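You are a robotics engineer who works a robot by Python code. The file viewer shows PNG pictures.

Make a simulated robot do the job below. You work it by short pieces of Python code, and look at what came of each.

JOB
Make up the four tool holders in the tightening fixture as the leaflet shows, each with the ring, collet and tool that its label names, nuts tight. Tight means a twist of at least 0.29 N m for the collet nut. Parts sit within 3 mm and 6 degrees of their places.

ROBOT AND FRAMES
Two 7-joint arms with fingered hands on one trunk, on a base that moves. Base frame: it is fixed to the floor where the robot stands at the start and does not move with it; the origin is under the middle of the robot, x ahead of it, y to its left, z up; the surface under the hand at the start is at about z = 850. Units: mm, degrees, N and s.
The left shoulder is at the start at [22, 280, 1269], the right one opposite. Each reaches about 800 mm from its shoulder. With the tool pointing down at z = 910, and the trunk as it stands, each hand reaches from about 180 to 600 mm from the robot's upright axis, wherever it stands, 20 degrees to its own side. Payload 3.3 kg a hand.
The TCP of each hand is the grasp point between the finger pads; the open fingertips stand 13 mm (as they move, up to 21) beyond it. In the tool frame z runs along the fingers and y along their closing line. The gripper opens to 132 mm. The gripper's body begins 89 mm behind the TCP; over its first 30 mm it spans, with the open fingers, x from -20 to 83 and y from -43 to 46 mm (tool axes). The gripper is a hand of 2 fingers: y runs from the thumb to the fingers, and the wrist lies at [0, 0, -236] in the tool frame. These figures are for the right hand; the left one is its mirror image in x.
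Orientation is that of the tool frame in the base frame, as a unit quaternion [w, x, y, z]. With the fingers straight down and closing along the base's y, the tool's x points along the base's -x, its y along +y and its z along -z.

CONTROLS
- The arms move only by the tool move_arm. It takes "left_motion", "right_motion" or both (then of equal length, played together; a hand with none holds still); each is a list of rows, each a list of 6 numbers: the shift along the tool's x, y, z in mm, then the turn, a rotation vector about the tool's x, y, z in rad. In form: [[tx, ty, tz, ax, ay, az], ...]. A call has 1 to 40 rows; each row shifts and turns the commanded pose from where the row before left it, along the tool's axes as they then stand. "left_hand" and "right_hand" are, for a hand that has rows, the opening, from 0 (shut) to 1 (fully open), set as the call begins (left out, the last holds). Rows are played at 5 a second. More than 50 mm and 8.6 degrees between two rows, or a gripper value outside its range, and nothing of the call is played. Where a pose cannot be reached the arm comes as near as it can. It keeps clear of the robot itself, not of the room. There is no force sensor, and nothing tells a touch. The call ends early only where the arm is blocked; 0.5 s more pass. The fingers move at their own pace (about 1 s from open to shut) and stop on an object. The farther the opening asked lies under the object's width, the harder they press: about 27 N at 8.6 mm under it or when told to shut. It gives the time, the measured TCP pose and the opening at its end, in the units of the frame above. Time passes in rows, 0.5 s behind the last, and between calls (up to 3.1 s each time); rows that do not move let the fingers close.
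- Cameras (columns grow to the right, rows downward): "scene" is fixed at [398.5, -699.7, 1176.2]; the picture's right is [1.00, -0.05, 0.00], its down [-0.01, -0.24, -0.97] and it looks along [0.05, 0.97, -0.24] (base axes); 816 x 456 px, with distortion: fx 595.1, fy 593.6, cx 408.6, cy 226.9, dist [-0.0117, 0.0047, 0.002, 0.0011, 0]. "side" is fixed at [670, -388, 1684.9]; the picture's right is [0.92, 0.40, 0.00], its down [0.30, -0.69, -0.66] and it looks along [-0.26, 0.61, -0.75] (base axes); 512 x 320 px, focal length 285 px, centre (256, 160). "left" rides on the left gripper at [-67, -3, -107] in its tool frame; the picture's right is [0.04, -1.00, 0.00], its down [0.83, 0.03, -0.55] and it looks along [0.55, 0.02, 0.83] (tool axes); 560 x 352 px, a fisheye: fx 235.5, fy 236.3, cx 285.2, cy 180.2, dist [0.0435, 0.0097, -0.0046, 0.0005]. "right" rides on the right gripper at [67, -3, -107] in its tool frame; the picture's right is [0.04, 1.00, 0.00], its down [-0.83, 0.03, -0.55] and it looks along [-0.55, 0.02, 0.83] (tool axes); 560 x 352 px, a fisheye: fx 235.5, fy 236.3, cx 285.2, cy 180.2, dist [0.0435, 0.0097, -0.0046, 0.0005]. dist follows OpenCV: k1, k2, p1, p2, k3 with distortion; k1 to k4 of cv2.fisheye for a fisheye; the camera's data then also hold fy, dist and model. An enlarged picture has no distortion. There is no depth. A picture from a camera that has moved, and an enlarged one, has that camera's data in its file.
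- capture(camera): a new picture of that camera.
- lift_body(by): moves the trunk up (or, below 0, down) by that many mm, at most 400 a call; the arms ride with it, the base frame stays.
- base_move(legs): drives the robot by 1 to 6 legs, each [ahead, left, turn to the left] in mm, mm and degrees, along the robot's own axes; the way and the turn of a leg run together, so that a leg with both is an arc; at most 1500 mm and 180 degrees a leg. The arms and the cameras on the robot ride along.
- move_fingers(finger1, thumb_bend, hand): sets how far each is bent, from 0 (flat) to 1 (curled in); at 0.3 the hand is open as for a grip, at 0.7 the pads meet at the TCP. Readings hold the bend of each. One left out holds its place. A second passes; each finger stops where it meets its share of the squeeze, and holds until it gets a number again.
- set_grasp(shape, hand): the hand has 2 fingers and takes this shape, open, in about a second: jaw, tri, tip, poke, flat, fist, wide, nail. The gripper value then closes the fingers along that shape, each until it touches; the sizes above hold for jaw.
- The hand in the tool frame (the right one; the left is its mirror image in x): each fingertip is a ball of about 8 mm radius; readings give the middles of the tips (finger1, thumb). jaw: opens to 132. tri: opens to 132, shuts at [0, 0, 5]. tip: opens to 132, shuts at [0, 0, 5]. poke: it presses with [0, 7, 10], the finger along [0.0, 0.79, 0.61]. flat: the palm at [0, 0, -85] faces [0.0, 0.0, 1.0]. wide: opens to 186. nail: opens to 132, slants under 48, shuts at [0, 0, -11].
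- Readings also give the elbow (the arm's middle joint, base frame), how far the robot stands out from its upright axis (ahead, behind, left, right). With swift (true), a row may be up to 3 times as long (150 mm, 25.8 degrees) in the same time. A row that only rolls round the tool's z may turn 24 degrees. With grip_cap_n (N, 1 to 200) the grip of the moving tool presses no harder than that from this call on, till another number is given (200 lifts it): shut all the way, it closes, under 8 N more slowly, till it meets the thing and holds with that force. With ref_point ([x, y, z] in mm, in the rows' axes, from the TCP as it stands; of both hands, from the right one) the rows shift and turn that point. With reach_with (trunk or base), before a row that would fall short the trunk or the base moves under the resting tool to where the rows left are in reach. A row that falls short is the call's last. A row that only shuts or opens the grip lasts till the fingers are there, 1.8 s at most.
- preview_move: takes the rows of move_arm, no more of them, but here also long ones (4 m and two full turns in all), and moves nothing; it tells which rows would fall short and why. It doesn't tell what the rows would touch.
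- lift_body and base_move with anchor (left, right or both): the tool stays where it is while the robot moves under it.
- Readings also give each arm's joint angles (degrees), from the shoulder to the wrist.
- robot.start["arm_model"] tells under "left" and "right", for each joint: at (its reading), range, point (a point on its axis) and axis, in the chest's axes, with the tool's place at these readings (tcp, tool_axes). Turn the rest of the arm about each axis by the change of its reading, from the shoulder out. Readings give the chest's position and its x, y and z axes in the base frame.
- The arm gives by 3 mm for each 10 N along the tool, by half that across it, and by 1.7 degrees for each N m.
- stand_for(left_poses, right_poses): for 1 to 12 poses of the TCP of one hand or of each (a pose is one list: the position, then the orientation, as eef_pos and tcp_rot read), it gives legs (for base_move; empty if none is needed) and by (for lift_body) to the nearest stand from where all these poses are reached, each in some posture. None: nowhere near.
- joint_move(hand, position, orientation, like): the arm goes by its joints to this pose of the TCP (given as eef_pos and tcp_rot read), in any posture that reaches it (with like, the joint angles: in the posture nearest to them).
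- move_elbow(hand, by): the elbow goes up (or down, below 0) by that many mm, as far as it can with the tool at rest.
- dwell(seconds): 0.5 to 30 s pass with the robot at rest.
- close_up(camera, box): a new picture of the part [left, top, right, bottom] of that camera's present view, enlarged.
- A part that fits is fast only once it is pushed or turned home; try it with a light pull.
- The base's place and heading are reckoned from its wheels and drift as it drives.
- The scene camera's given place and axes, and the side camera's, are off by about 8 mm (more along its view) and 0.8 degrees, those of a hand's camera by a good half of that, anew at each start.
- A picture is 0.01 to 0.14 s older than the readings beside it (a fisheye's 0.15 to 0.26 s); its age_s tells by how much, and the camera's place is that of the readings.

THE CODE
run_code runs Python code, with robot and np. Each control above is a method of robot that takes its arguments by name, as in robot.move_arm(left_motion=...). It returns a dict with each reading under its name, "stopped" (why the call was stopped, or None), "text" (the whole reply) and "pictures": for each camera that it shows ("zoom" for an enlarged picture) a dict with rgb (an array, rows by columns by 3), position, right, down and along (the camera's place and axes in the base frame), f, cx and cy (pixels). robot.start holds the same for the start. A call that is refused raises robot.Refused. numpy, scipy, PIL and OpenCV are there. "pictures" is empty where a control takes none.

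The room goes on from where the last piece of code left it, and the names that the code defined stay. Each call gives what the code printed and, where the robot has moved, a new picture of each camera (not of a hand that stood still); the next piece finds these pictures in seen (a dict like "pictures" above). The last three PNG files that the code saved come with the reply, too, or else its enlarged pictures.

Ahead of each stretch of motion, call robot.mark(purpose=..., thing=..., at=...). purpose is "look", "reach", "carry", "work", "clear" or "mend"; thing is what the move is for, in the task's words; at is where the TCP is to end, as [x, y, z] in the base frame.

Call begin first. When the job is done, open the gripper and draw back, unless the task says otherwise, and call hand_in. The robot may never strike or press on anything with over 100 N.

Request:
begin()

```text
The code runs in /workdir/runs/start0.
time_s: 0.0
left_eef_pos: [393.2, 409.7, 1126.9]
left_tcp_rot: [0.001, 0.0, 1.0, -0.001]
left_width: 131.8
left_shape: jaw
left_bend: [0.3, 0.3]
left_fingertips: [[-0.2, 73.5, 5.6], [0.2, -74.9, 4.5]]
left_joint angles: [-29.3, 146.4, 21.7, 96.5, -59.8, 43.1, -134.9]
left_elbow: [168.6, 434.3, 1470.5]
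right_eef_pos: [285.4, 3.9, 1155.8]
right_tcp_rot: [0.0, 0.0, 1.0, 0.0]
right_width: 131.9
right_shape: jaw
right_bend: [0.3, 0.3]
right_fingertips: [[0.4, 73.8, 4.9], [0.1, -73.5, 4.4]]
right_joint angles: [131.7, -8.8, -91.4, 91.1, -80.1, 40.2, 103.0]
right_elbow: [234.1, -208.0, 1452.7]
trunk travel left (down, up): [-550.0, 211.0]
robot x, y, heading: [-0.7, -2.3, 0.0]
stands out: [483.0, 280.0, 508.0, 337.0]
chest position: [6.2, 2.8, 1269.4]
chest axes: [[0.9999, 0.0, -0.0138], [0.0, 1.0, -0.0018], [0.0138, 0.0018, 0.9999]]
at 0 s; pictures: scene, right, left, side
```

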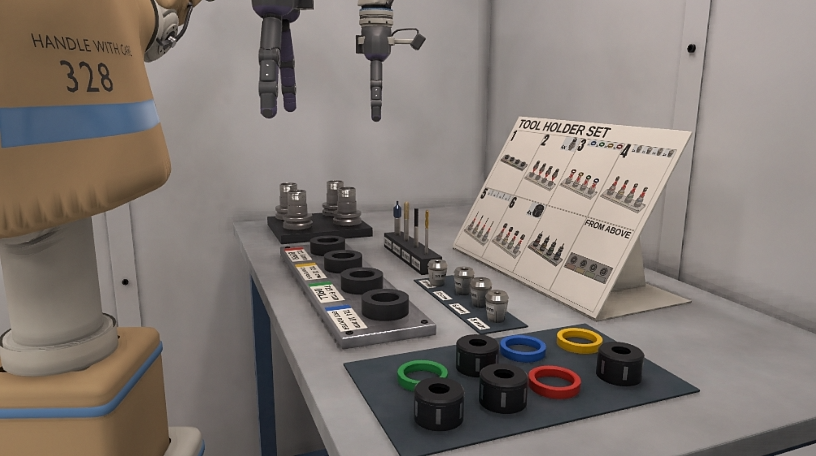

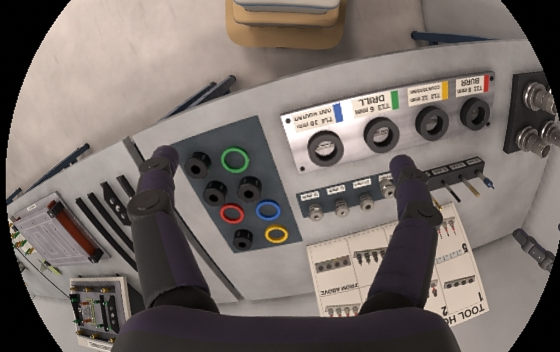

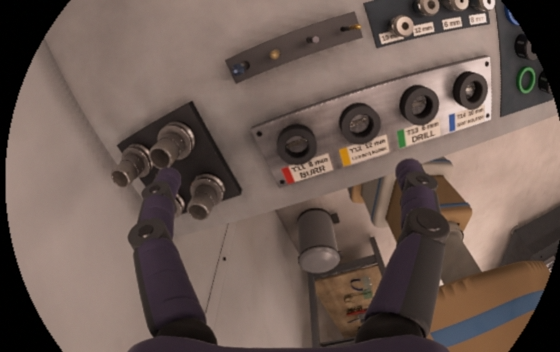

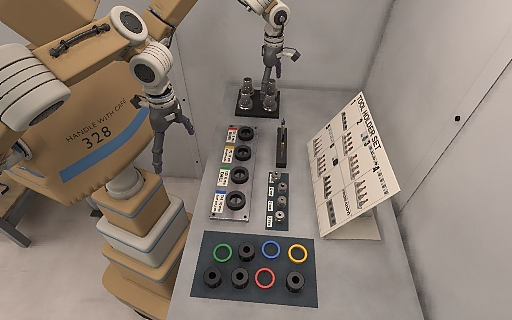

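```python
print(robot.start.keys())
for k,p in robot.start['pictures'].items():
    print(k,{a:(b if a!='rgb' else b.shape) for a,b in p.items()})
print(robot.start['arm_model'])
from PIL import Image
def save(p,name):
    Image.fromarray(p['rgb'] if isinstance(p,dict) else p).save(name)
r=robot.close_up(camera='scene',box=[440,105,705,325])
print(r['text'])
save(r['pictures']['zoom'],'a.png')
r=robot.close_up(camera='side',box=[295,80,415,250])
save(r['pictures']['zoom'],'b.png')
print({a:(b if a!='rgb' else b.shape) for a,b in r['pictures']['zoom'].items()})
```

```text
dict_keys(['stopped', 'text', 'time_s', 'left_eef_pos', 'left_tcp_rot', 'left_width', 'left_shape', 'left_bend', 'left_fingertips', 'left_joint angles', 'left_elbow', 'right_eef_pos', 'right_tcp_rot', 'right_width', 'right_shape', 'right_bend', 'right_fingertips', 'right_joint angles', 'right_elbow', 'trunk travel left (down, up)', 'robot x, y, heading', 'stands out', 'chest position', 'chest axes', 'pictures', 'arm_model'])
scene {'position': array([ 398.5, -699.7, 1176.2]), 'right': array([ 0.9988, -0.0491,  0.    ]), 'down': array([-0.0118, -0.2394, -0.9708]), 'along': array([ 0.0477,  0.9697, -0.2397]), 'f': 595.1, 'cx': 408.6, 'cy': 226.9, 'fy': 593.6, 'dist': array([-0.0117,  0.0047,  0.002 ,  0.0011,  0.    ]), 'model': 'radial', 'age_s': 0.043, 'rgb': (456, 816, 3)}
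right {'position': array([ 217. ,    3.3, 1261. ]), 'right': array([-4.180e-02,  9.992e-01, -1.000e-04]), 'down': array([0.8332, 0.0349, 0.5518]), 'along': array([ 0.5513,  0.0229, -0.834 ]), 'f': 235.5, 'cx': 285.2, 'cy': 180.2, 'fy': 236.3, 'dist': array([ 0.0435,  0.0097, -0.0046,  0.0005]), 'model': 'fisheye', 'age_s': 0.201, 'rgb': (352, 560, 3)}
left {'position': array([ 456.7,  407.9, 1233.3]), 'right': array([-4.180e-02, -9.992e-01,  4.000e-04]), 'down': array([-0.8325,  0.035 ,  0.5529]), 'along': array([-0.5524,  0.0228, -0.8333]), 'f': 235.5, 'cx': 285.2, 'cy': 180.2, 'fy': 236.3, 'dist': array([ 0.0435,  0.0097, -0.0046,  0.0005]), 'model': 'fisheye', 'age_s': 0.166, 'rgb': (352, 560, 3)}
side {'position': array([ 670. , -388. , 1684.9]), 'right': array([0.9183, 0.3959, 0.    ]), 'down': array([ 0.2957, -0.6859, -0.6649]), 'along': array([-0.2633,  0.6106, -0.7469]), 'f': 284.7, 'cx': 256.0, 'cy': 160.0, 'age_s': 0.045, 'rgb': (320, 512, 3)}
{'left': {'at': [-29.31, 146.42, 21.73, 96.52, -59.76, 43.07, -134.88], 'range': [[-66.0, 170.0], [-23.0, 147.0], [-147.0, 147.0], [2.0, 144.0], [-84.0, 84.0], [-115.0, 115.0], [-172.0, 172.0]], 'point': [[15.8, 211.8, 1.3], [15.8, 277.9, 1.4], [51.3, 326.1, 65.1], [159.7, 429.8, 205.9], [344.2, 371.4, 155.3], [379.3, 405.7, 104.2], [380.2, 405.8, 49.2]], 'axis': [[0.0, -1.0, -0.0018], [0.8736, 0.0009, -0.4867], [-0.4055, -0.5518, -0.7288], [0.0733, 0.7751, -0.6276], [-0.5064, -0.5133, -0.6929], [-0.7054, 0.7087, -0.0095], [-0.0165, -0.003, 0.9999]], 'slides': [False, False, False, False, False, False, False], 'tcp': [383.2, 406.4, -132.1], 'tool_axes': [[-0.9999, 0.0003, -0.0165], [0.0002, 1.0, 0.003], [0.0165, 0.003, -0.9999]]}, 'right': {'at': [131.69, -8.8, -91.38, 91.12, -80.07, 40.17, 103.05], 'range': [[-66.0, 170.0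], [-23.0, 147.0], [-147.0, 147.0], [2.0, 144.0], [-84.0, 84.0], [-115.0, 115.0], [-172.0, 172.0]], 'point': [[15.8, -216.5, 0.5], [15.8, -282.6, 0.4], [80.1, -269.3, 58.1], [227.4, -210.4, 189.2], [225.9, -10.5, 181.9], [271.3, 0.0, 128.5], [272.2, 0.1, 73.5]], 'axis': [[0.0, -1.0, -0.0018], [0.6675, 0.0014, -0.7446], [0.7359, 0.1518, 0.6599], [-0.67, 0.0225, 0.742], [0.7338, 0.1711, 0.6575], [-0.226, 0.9741, -0.0013], [0.0162, 0.0024, -0.9999]], 'slides': [False, False, False, False, False, False, False], 'tcp': [275.1, 0.5, -107.8], 'tool_axes': [[-0.9999, -0.0003, -0.0162], [-0.0003, 1.0, 0.0024], [0.0162, 0.0024, -0.9999]]}}
2.05 times; it has an f, cx and cy of its own
{'position': array([ 670. , -388. , 1684.9]), 'right': array([0.9183, 0.3959, 0.    ]), 'down': array([ 0.2957, -0.6859, -0.6649]), 'along': array([-0.2633,  0.6106, -0.7469]), 'f': 535.9, 'cx': 69.6, 'cy': 150.6, 'age_s': 0.045, 'rgb': (320, 512, 3)}
at 0 s; pictures: a.png, b.png
```

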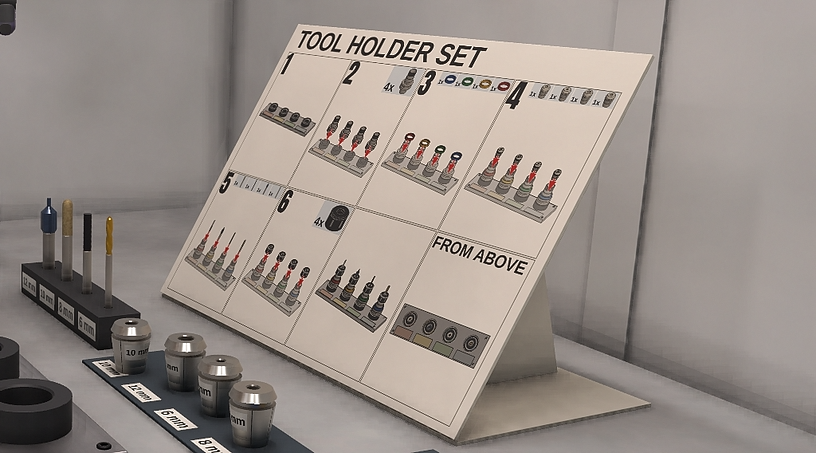

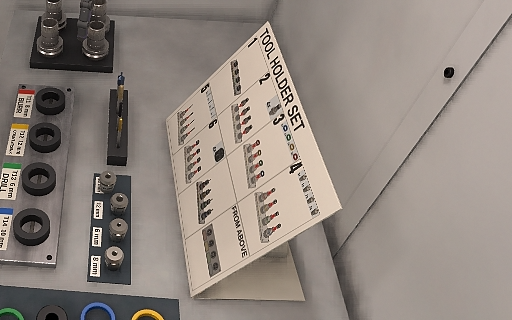

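```python
def zoom(cam,box,name,up=1):
    r=robot.close_up(camera=cam,box=box)
    p=r['pictures']['zoom']
    im=Image.fromarray(p['rgb'])
    if up!=1: im=im.resize((int(im.width*up),int(im.height*up)),Image.LANCZOS)
    im.save(name)
    return p
zoom('scene',[490,130,610,205],'a.png',1.5)
zoom('scene',[570,135,690,220],'b.png',1.5)
zoom('scene',[450,180,570,270],'c.png',1.5)
```

```text
at 0 s; pictures: a.png, b.png, c.png
```

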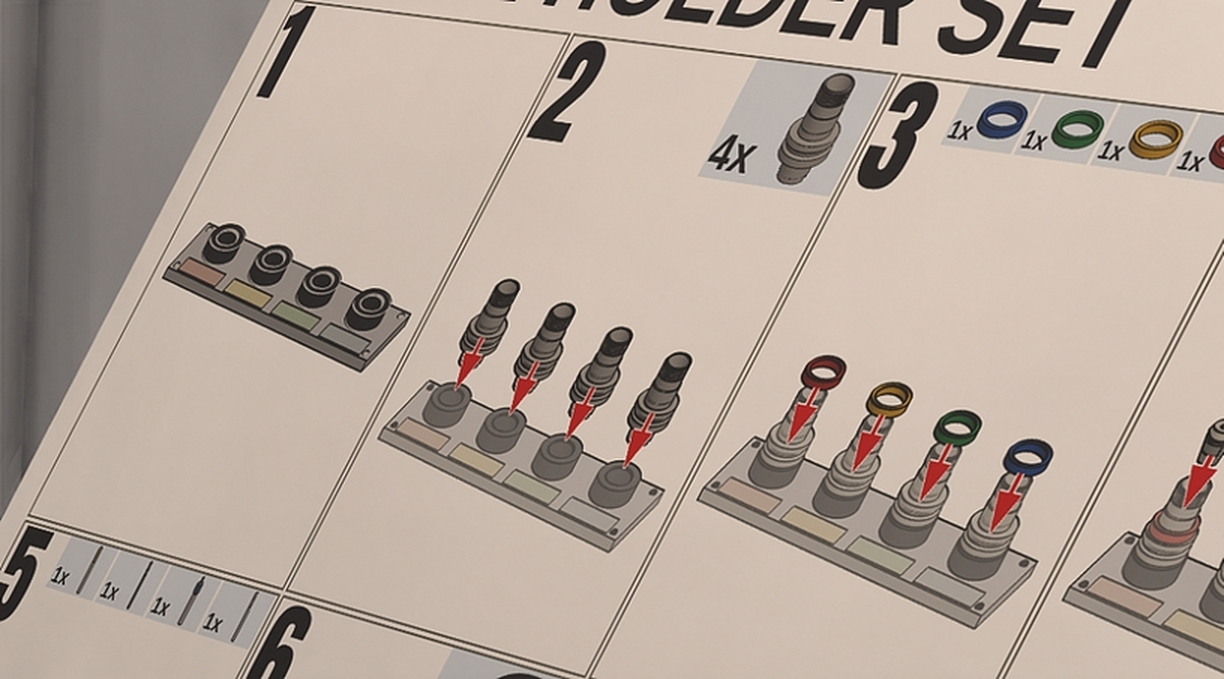

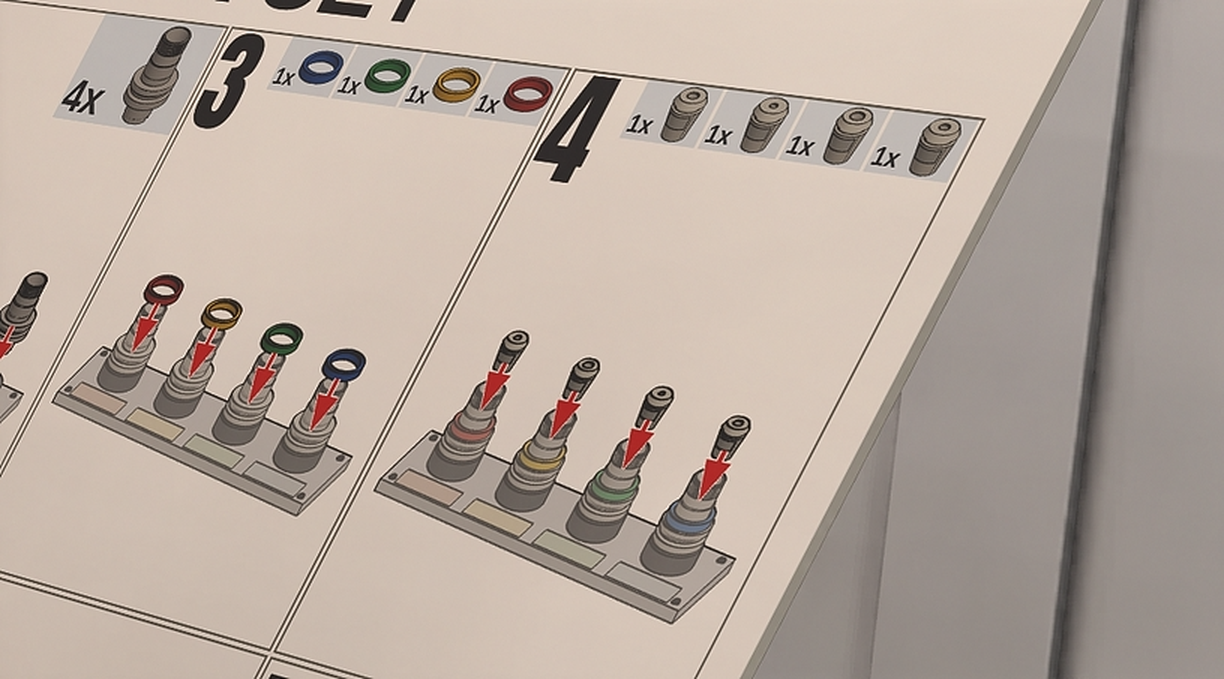

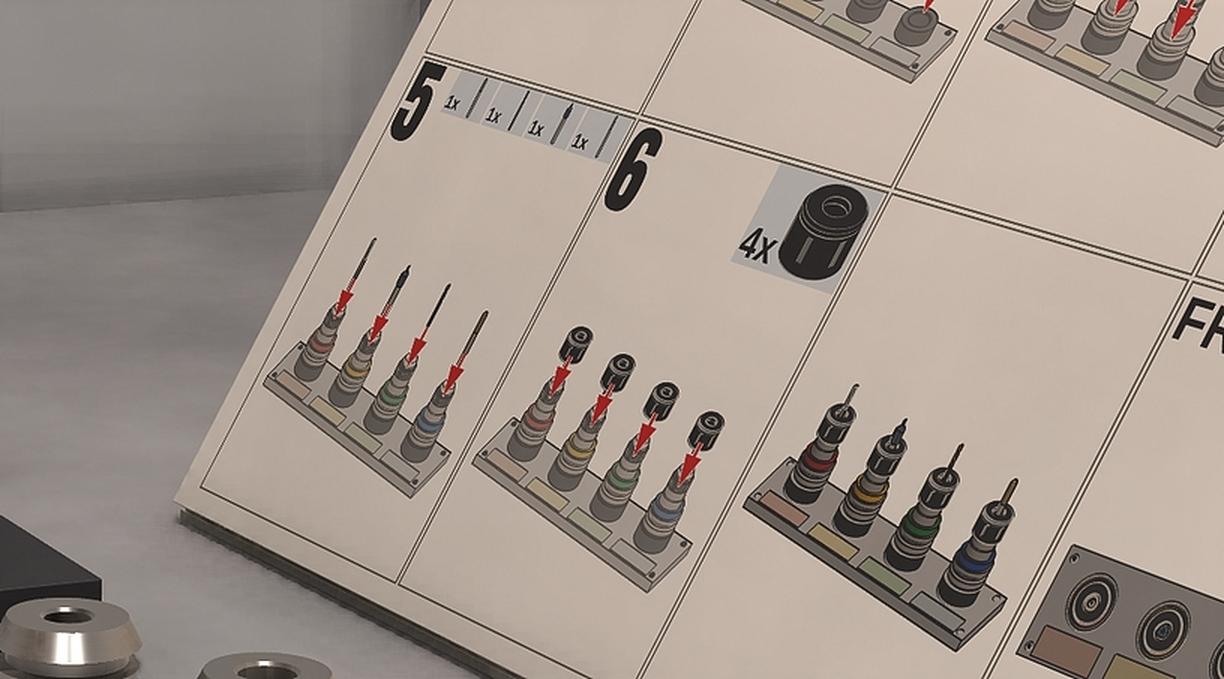

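```python
zoom('scene',[520,215,640,300],'a.png',1.5)
zoom('scene',[270,225,450,345],'b.png',1.5)
zoom('scene',[370,190,540,335],'c.png',1.5)
```

```text
at 0 s; pictures: a.png, b.png, c.png
```

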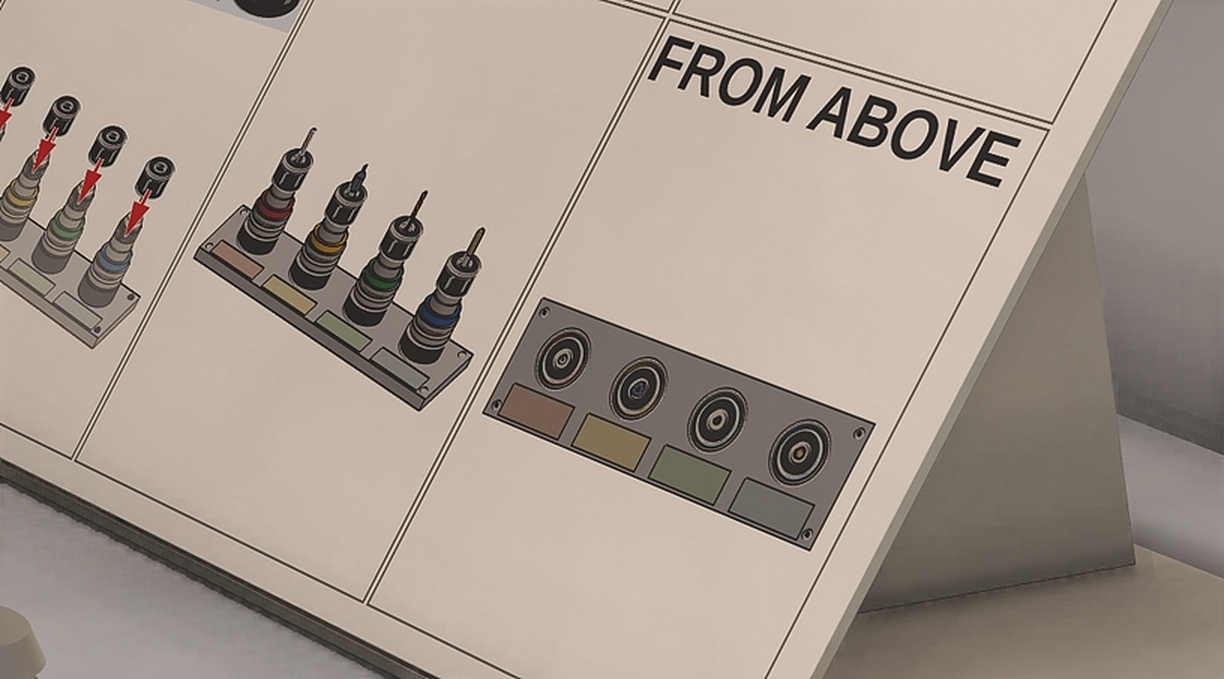

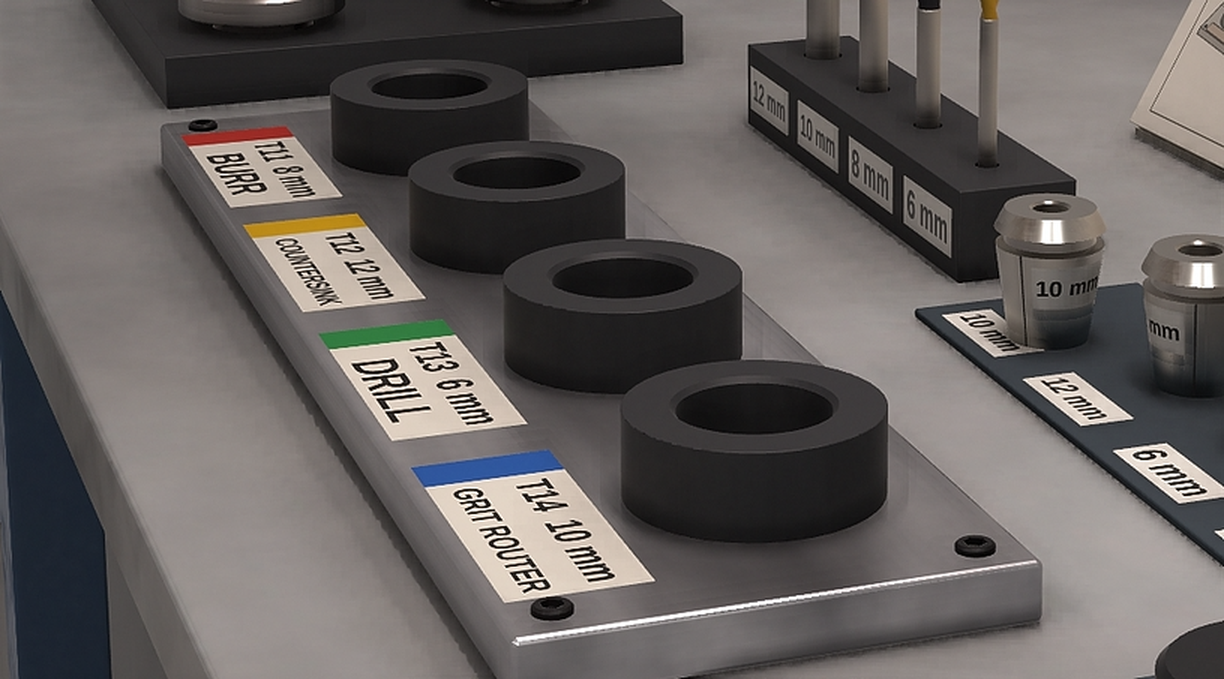

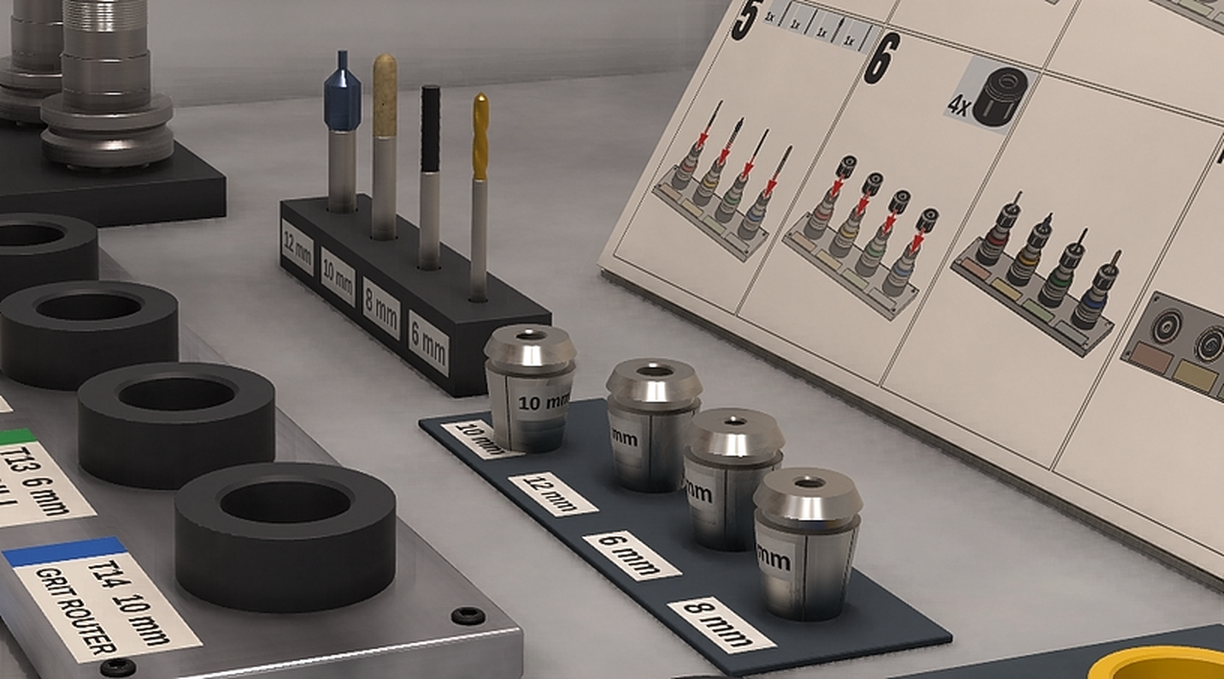

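```python
zoom('scene',[260,170,385,250],'a.png',1.5)
zoom('scene',[385,320,660,440],'b.png',1.5)
zoom('scene',[420,250,520,330],'c.png',1.5)
```

```text
at 0 s; pictures: a.png, b.png, c.png
```

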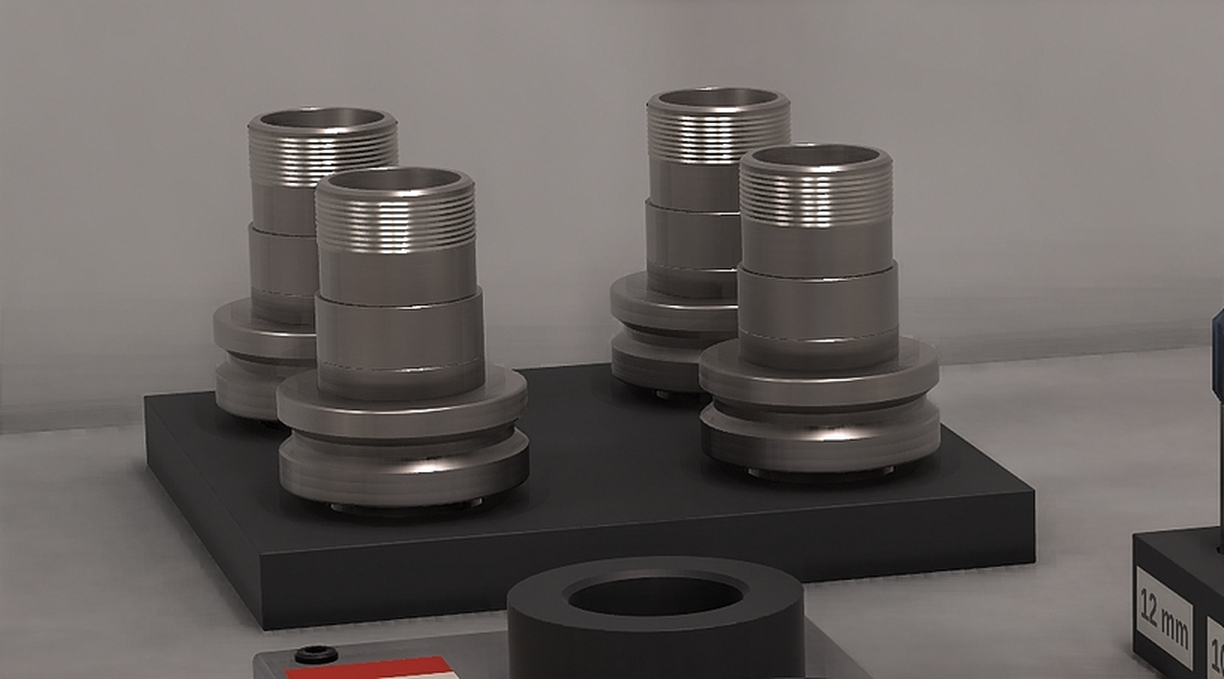

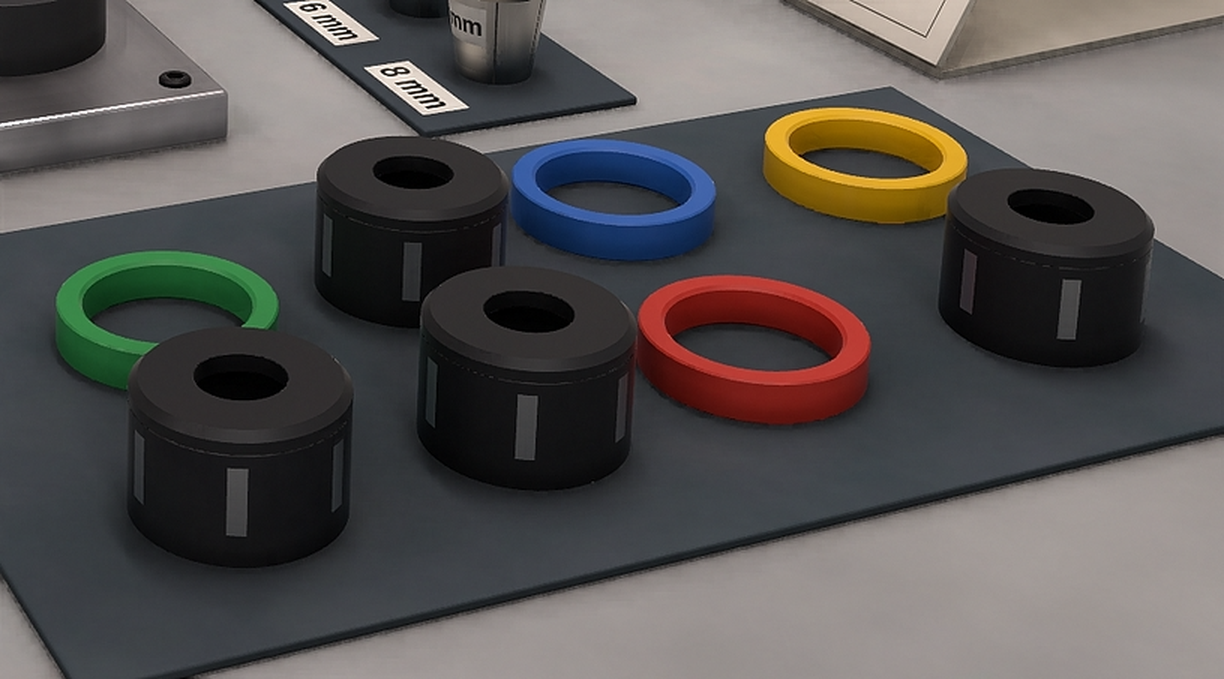

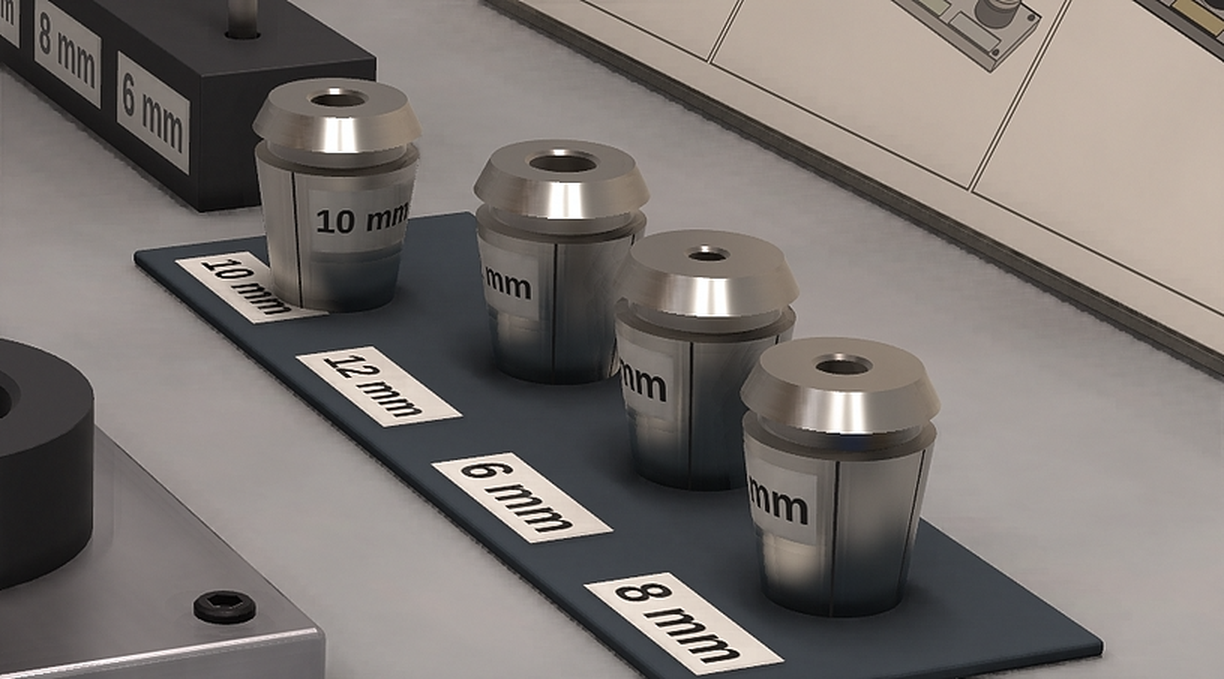

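```python
zoom('left',[100,95,250,230],'a.png',2)
zoom('left',[250,50,500,200],'b.png',2)
zoom('right',[280,60,500,200],'c.png',2)
```

```text
at 0 s; pictures: a.png, b.png, c.png
```

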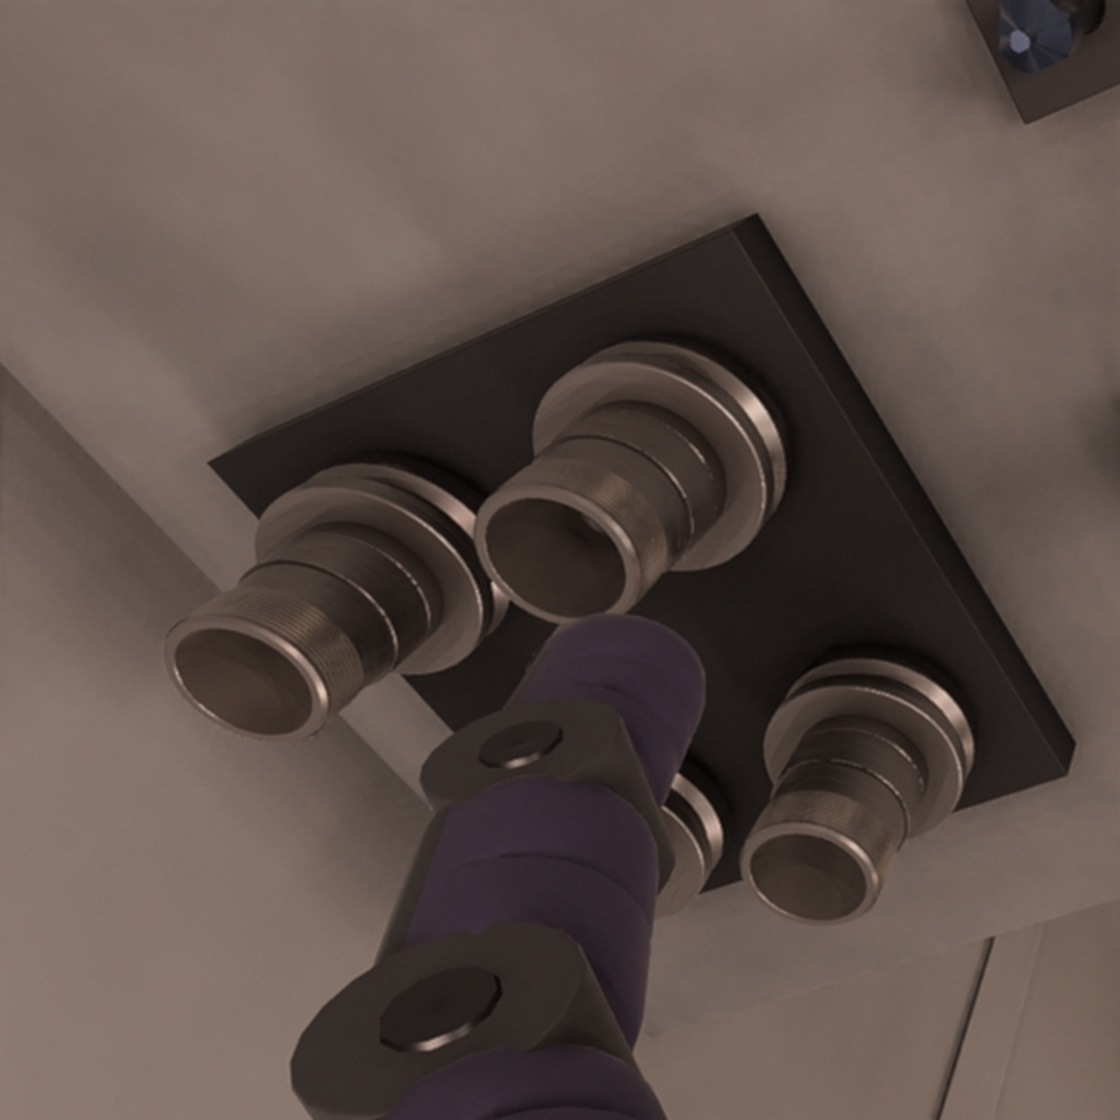

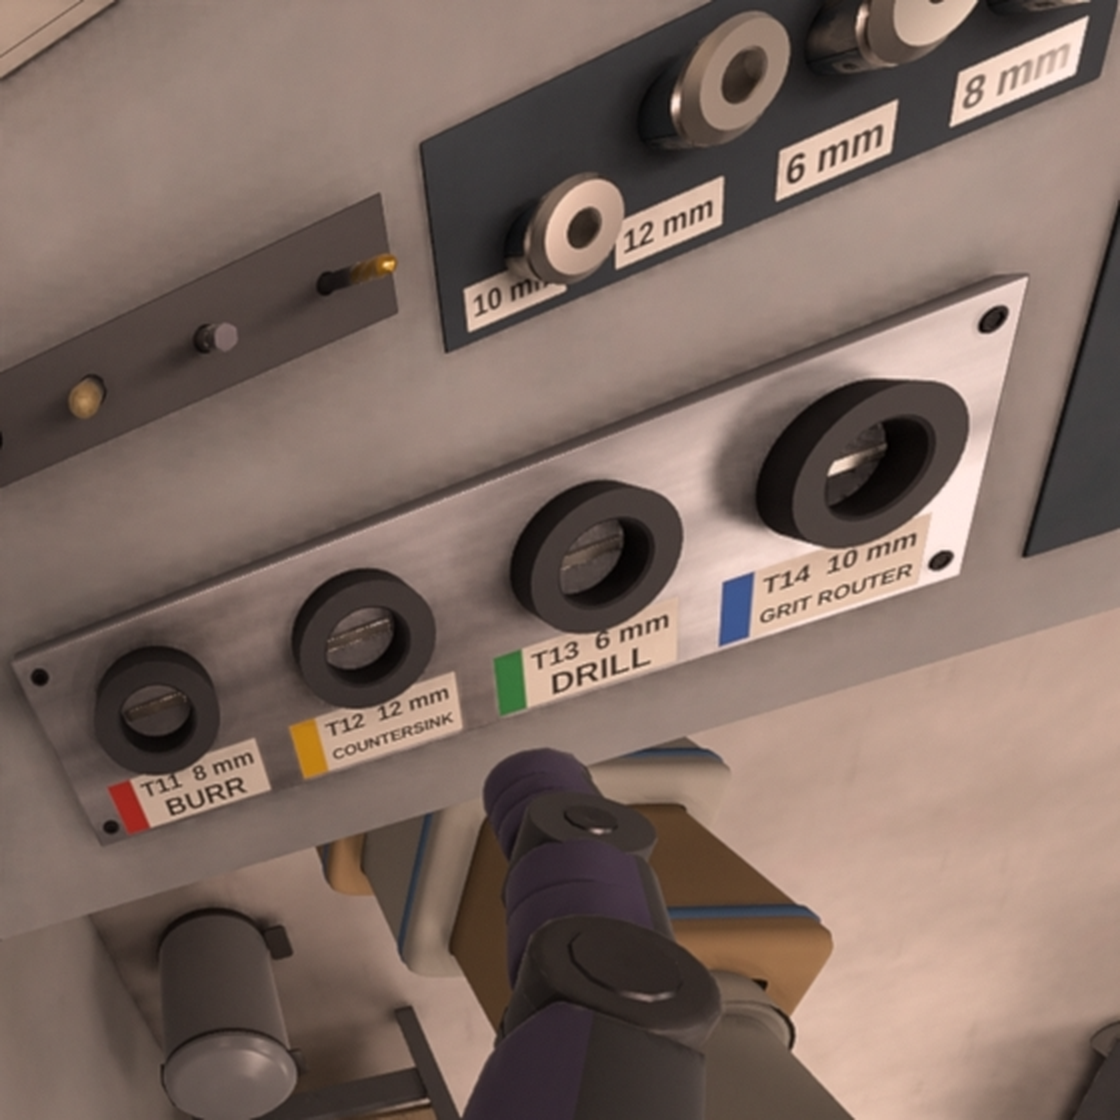

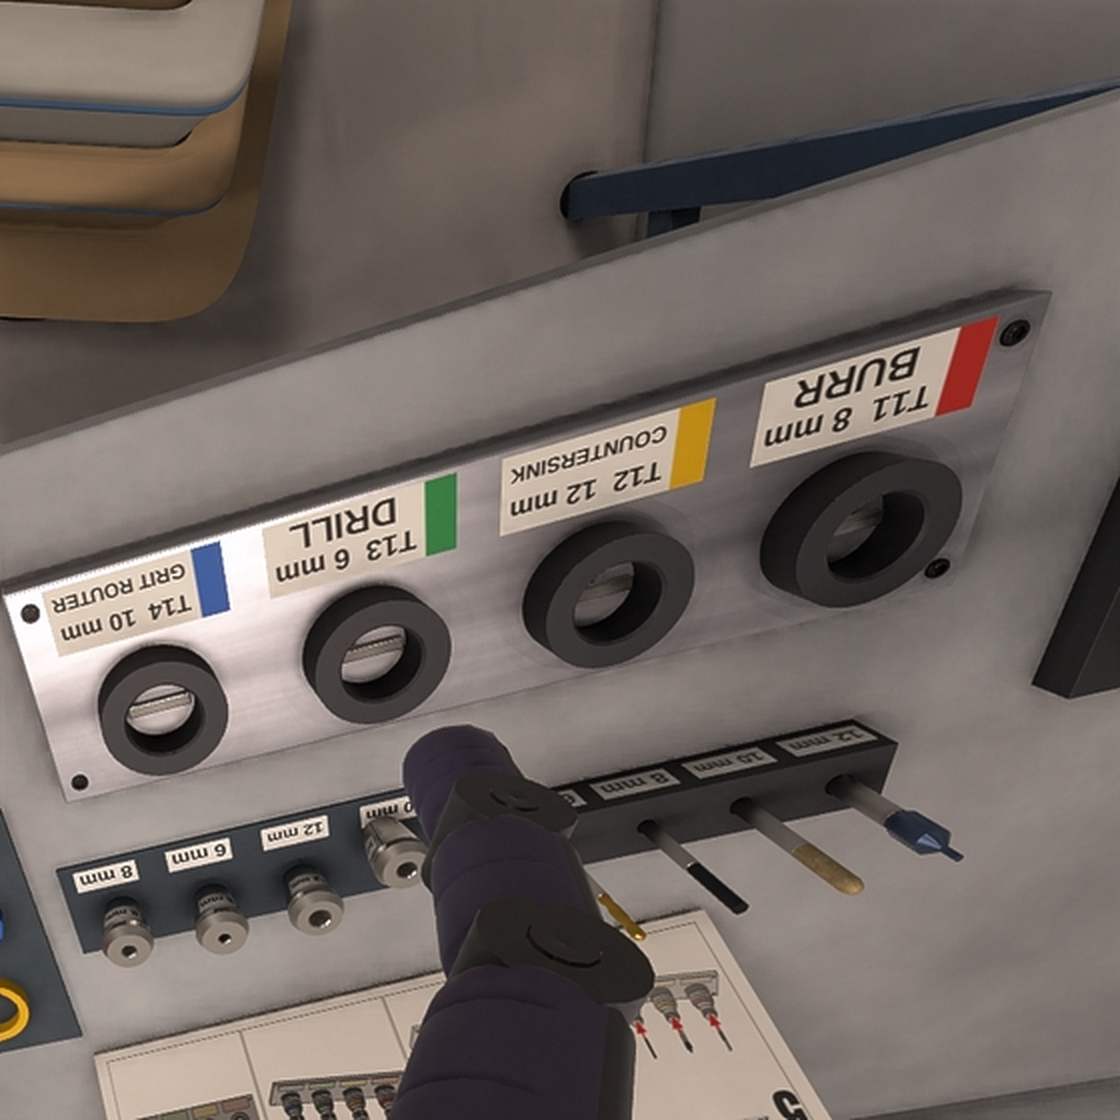

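```python
zoom('left',[335,95,385,145],'a.png',1.5)
zoom('scene',[555,130,595,160],'b.png',1.5)
zoom('scene',[272,200,372,240],'c.png',1.5)
```

```text
at 0 s; pictures: a.png, b.png, c.png
```

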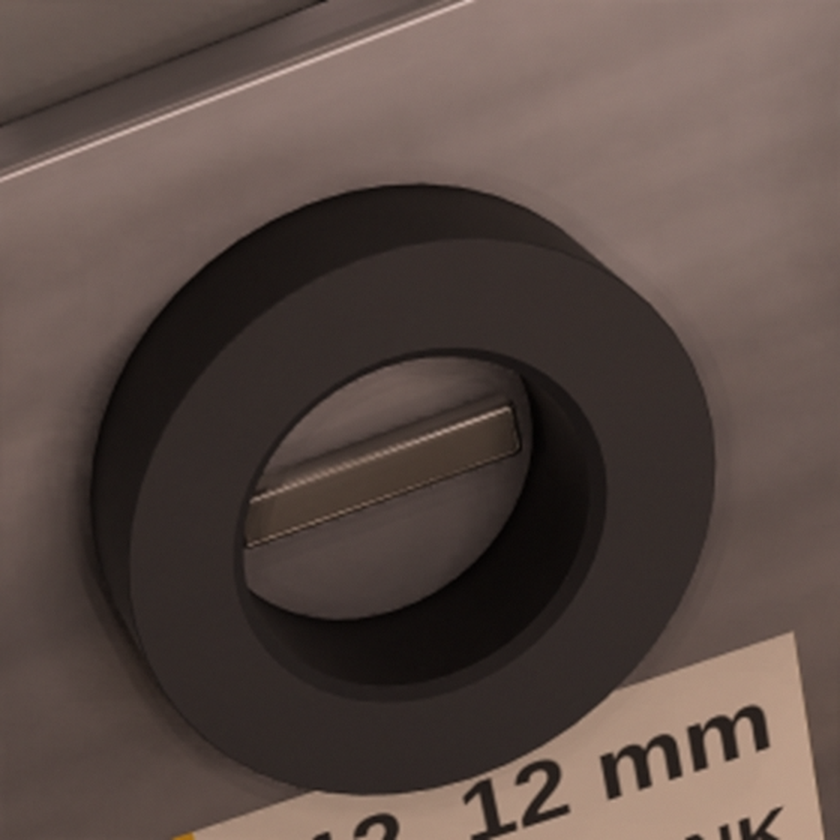

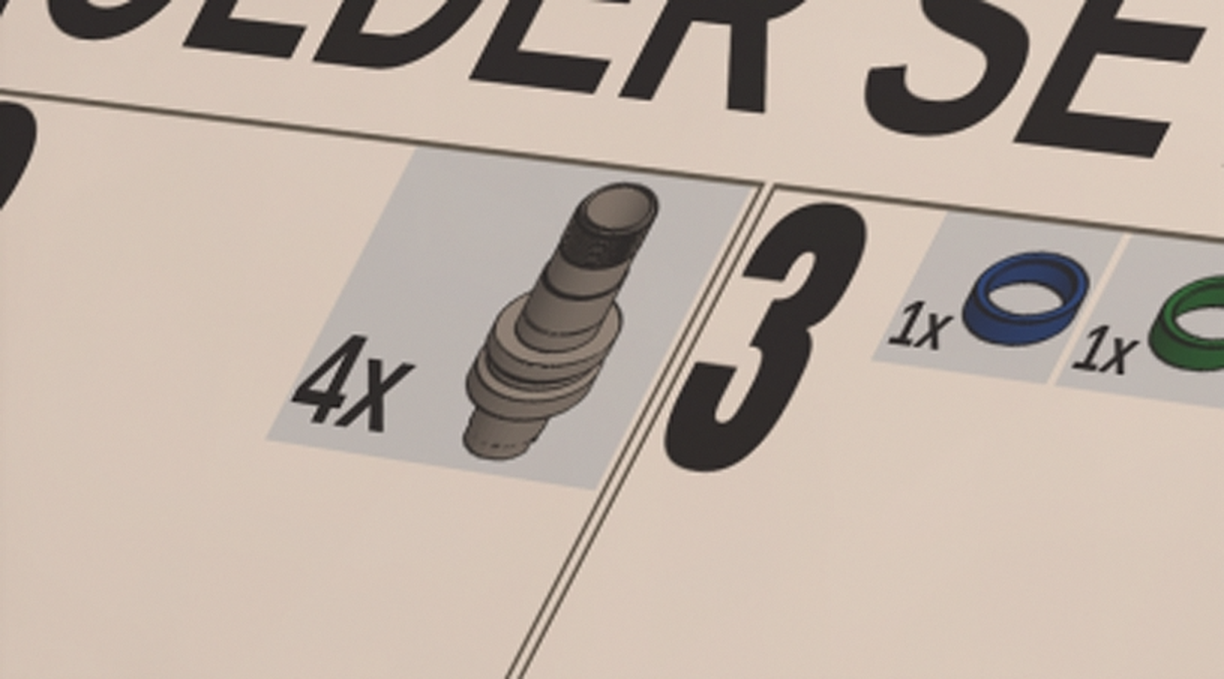

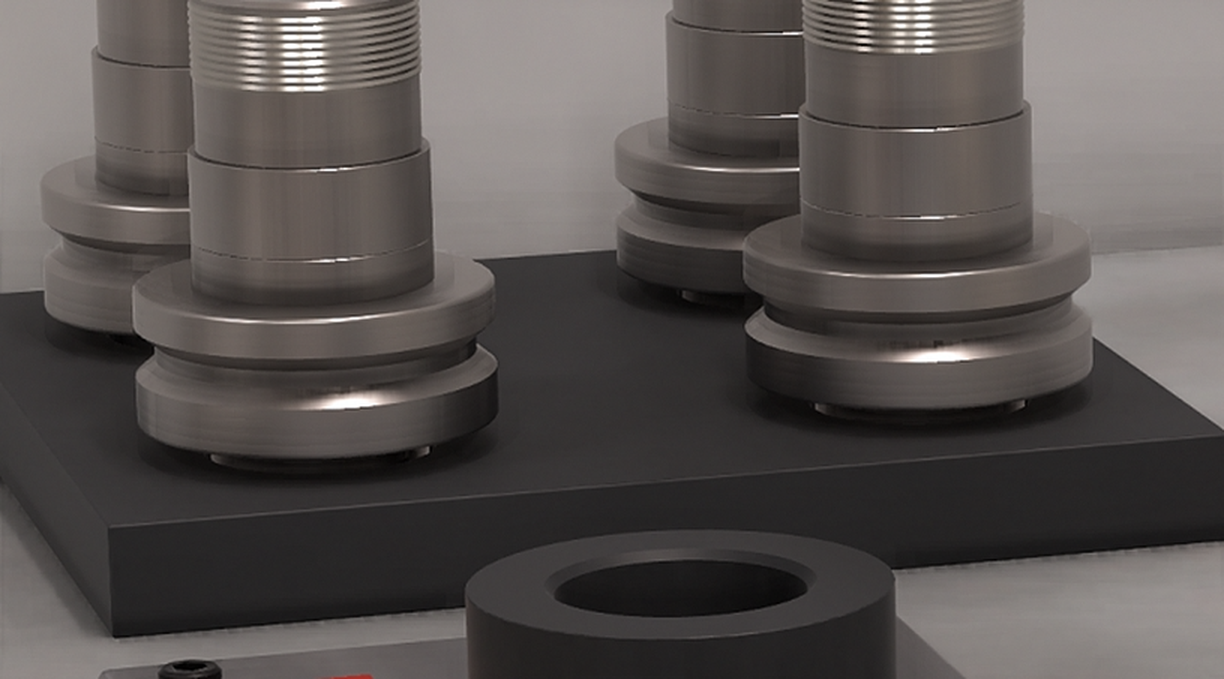

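```python
import cv2, pickle, copy
from scipy.spatial.transform import Rotation as Rot
from scipy.optimize import least_squares
from scipy import ndimage
from PIL import ImageDraw
np.set_printoptions(precision=2,suppress=True,linewidth=160)
def camR(p):
    M=np.array([p['right'],p['down'],p['along']],float).T
    U,_,Vt=np.linalg.svd(M); return U@Vt
def c2px(p,Xc):
    Xc=np.atleast_2d(Xc); x=Xc[:,0]/Xc[:,2]; y=Xc[:,1]/Xc[:,2]
    fx=p['f']; fy=p.get('fy',fx); m=p.get('model')
    if m=='fisheye':
        r=np.hypot(Xc[:,0],Xc[:,1]); th=np.arctan2(r,Xc[:,2]); k=p['dist']
        td=th*(1+k[0]*th**2+k[1]*th**4+k[2]*th**6+k[3]*th**8)
        x=Xc[:,0]/np.maximum(r,1e-9)*td; y=Xc[:,1]/np.maximum(r,1e-9)*td
    elif m=='radial':
        k1,k2,p1,p2,k3=p['dist']; r2=x*x+y*y; d=1+k1*r2+k2*r2**2+k3*r2**3
        x,y=x*d+2*p1*x*y+p2*(r2+2*x*x), y*d+p1*(r2+2*y*y)+2*p2*x*y
    return np.stack([fx*x+p['cx'],fy*y+p['cy']],1)
def px2c(p,uv):
    uv=np.atleast_2d(np.array(uv,float)); fx=p['f']; fy=p.get('fy',fx); m=p.get('model')
    K=np.array([[fx,0,p['cx']],[0,fy,p['cy']],[0,0,1]])
    if m=='fisheye': xy=cv2.fisheye.undistortPoints(uv[None],K,np.array(p['dist']))[0]
    elif m=='radial': xy=cv2.undistortPoints(uv[:,None],K,np.array(p['dist']))[:,0]
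    else: xy=np.stack([(uv[:,0]-p['cx'])/fx,(uv[:,1]-p['cy'])/fy],1)
    d=np.c_[xy,np.ones(len(xy))]; return d/np.linalg.norm(d,axis=1)[:,None]
def ray0(p,uv): return np.array(p['position'],float), (camR(p)@px2c(p,uv).T).T[0]
def tri(rays):
    A=np.zeros((3,3));b=np.zeros(3)
    for o,d in rays:
        P=np.eye(3)-np.outer(d,d);A+=P;b+=P@o
    X=np.linalg.solve(A,b)
    return X,[round(float(np.linalg.norm(np.cross(X-o,d))),1) for o,d in rays]
S=robot.start['pictures']
rough={
's1':dict(scene=(327,241),side=(246,131),left=(297,146),right=(477,116)),
's2':dict(scene=(343,255),side=(243,151),left=(360,124),right=(433,124)),
's3':dict(scene=(362,274),side=(240,173),left=(421,106),right=(381,136)),
's4':dict(scene=(385,297),side=(236,199),left=(472,91),right=(324,150)),
'rg':dict(scene=(422,370),side=(222,251),right=(235,160),left=(527,80)),
'rb':dict(scene=(522,345),side=(270,249),right=(267,210)),
'ry':dict(scene=(579,337),side=(297,252),right=(276,235)),
'rr':dict(scene=(554,378),side=(265,277),right=(232,214)),
'n1':dict(scene=(478,342),side=(246,249),right=(248,191)),
'n2':dict(scene=(438,388),side=(212,274),right=(196,167)),
'n3':dict(scene=(504,374),side=(239,275),right=(213,196)),
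'n4':dict(scene=(621,350),side=(296,280),right=(241,242)),
'h1':dict(scene=(297,193),left=(199,212)),
'h2':dict(scene=(347,190),left=(160,158)),
'h4':dict(scene=(335,182),left=(121,178)),
'c8':dict(scene=(497,293),right=(316,215)),
'c10':dict(scene=(437,262),left=(404,24)),
}
for k,v in rough.items():
    print(k,*tri([ray0(S[c],uv) for c,uv in v.items()]))
r=robot.capture(camera='left'); print(r['text']); print({a:b for a,b in r['pictures']['left'].items() if a!='rgb'})
r=robot.close_up(camera='left',box=[100,95,250,230]); print(r['text']); print({a:b for a,b in r['pictures']['zoom'].items() if a!='rgb'})
print(r.keys())
```

```text
s1 [293.68 393.45 883.71] [5.1, 7.2, 3.1, 5.2]
s2 [328.48 289.77 882.62] [5.3, 5.7, 3.4, 3.6]
s3 [363.7  185.23 882.98] [5.6, 4.3, 3.3, 2.6]
s4 [398.72  81.08 882.51] [5.3, 3.9, 3.0, 0.8]
rg [437.69 -90.53 861.68] [6.0, 6.9, 4.9, 1.6]
rb [566.43 -26.16 857.25] [5.7, 5.6, 2.9]
ry [645.33  -4.1  857.59] [5.8, 5.8, 2.6]
rr [ 583.62 -108.81  855.98] [4.8, 5.6, 3.3]
n1 [503.39 -63.13 877.88] [7.5, 5.3, 3.9]
n2 [ 447.75 -166.25  878.15] [6.2, 6.7, 3.8]
n3 [ 518.38 -139.89  877.88] [7.0, 6.5, 3.5]
n4 [664.86 -89.58 874.98] [6.1, 2.6, 4.3]
h1 [216.94 561.29 946.49] [6.3, 6.3]
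h2 [320.24 600.53 943.82] [6.7, 6.7]
h4 [289.09 689.56 946.82] [5.3, 5.3]
c8 [559.22  84.92 882.17] [3.5, 3.5]
c10 [489.05 235.25 884.58] [2.3, 2.3]
taken
{'position': array([ 456.7,  407.9, 1233.3]), 'right': array([-0.04, -1.  ,  0.  ]), 'down': array([-0.83,  0.04,  0.55]), 'along': array([-0.55,  0.02, -0.83]), 'f': 235.5, 'cx': 285.2, 'cy': 180.2, 'fy': 236.3, 'dist': array([ 0.04,  0.01, -0.  ,  0.  ]), 'model': 'fisheye', 'age_s': 0.166}
2.77 times; it has an f, cx and cy of its own
{'position': array([ 456.7,  407.9, 1233.3]), 'right': array([-0.04, -1.  ,  0.  ]), 'down': array([-0.83,  0.04,  0.55]), 'along': array([-0.55,  0.02, -0.83]), 'f': 653.2, 'cx': 658.1, 'cy': 345.5, 'age_s': 0.166}
dict_keys(['stopped', 'text', '2.77 times; it has an f, cx and cy of its own', 'pictures'])
at 0 s; pictures: 020_zoom.png
```

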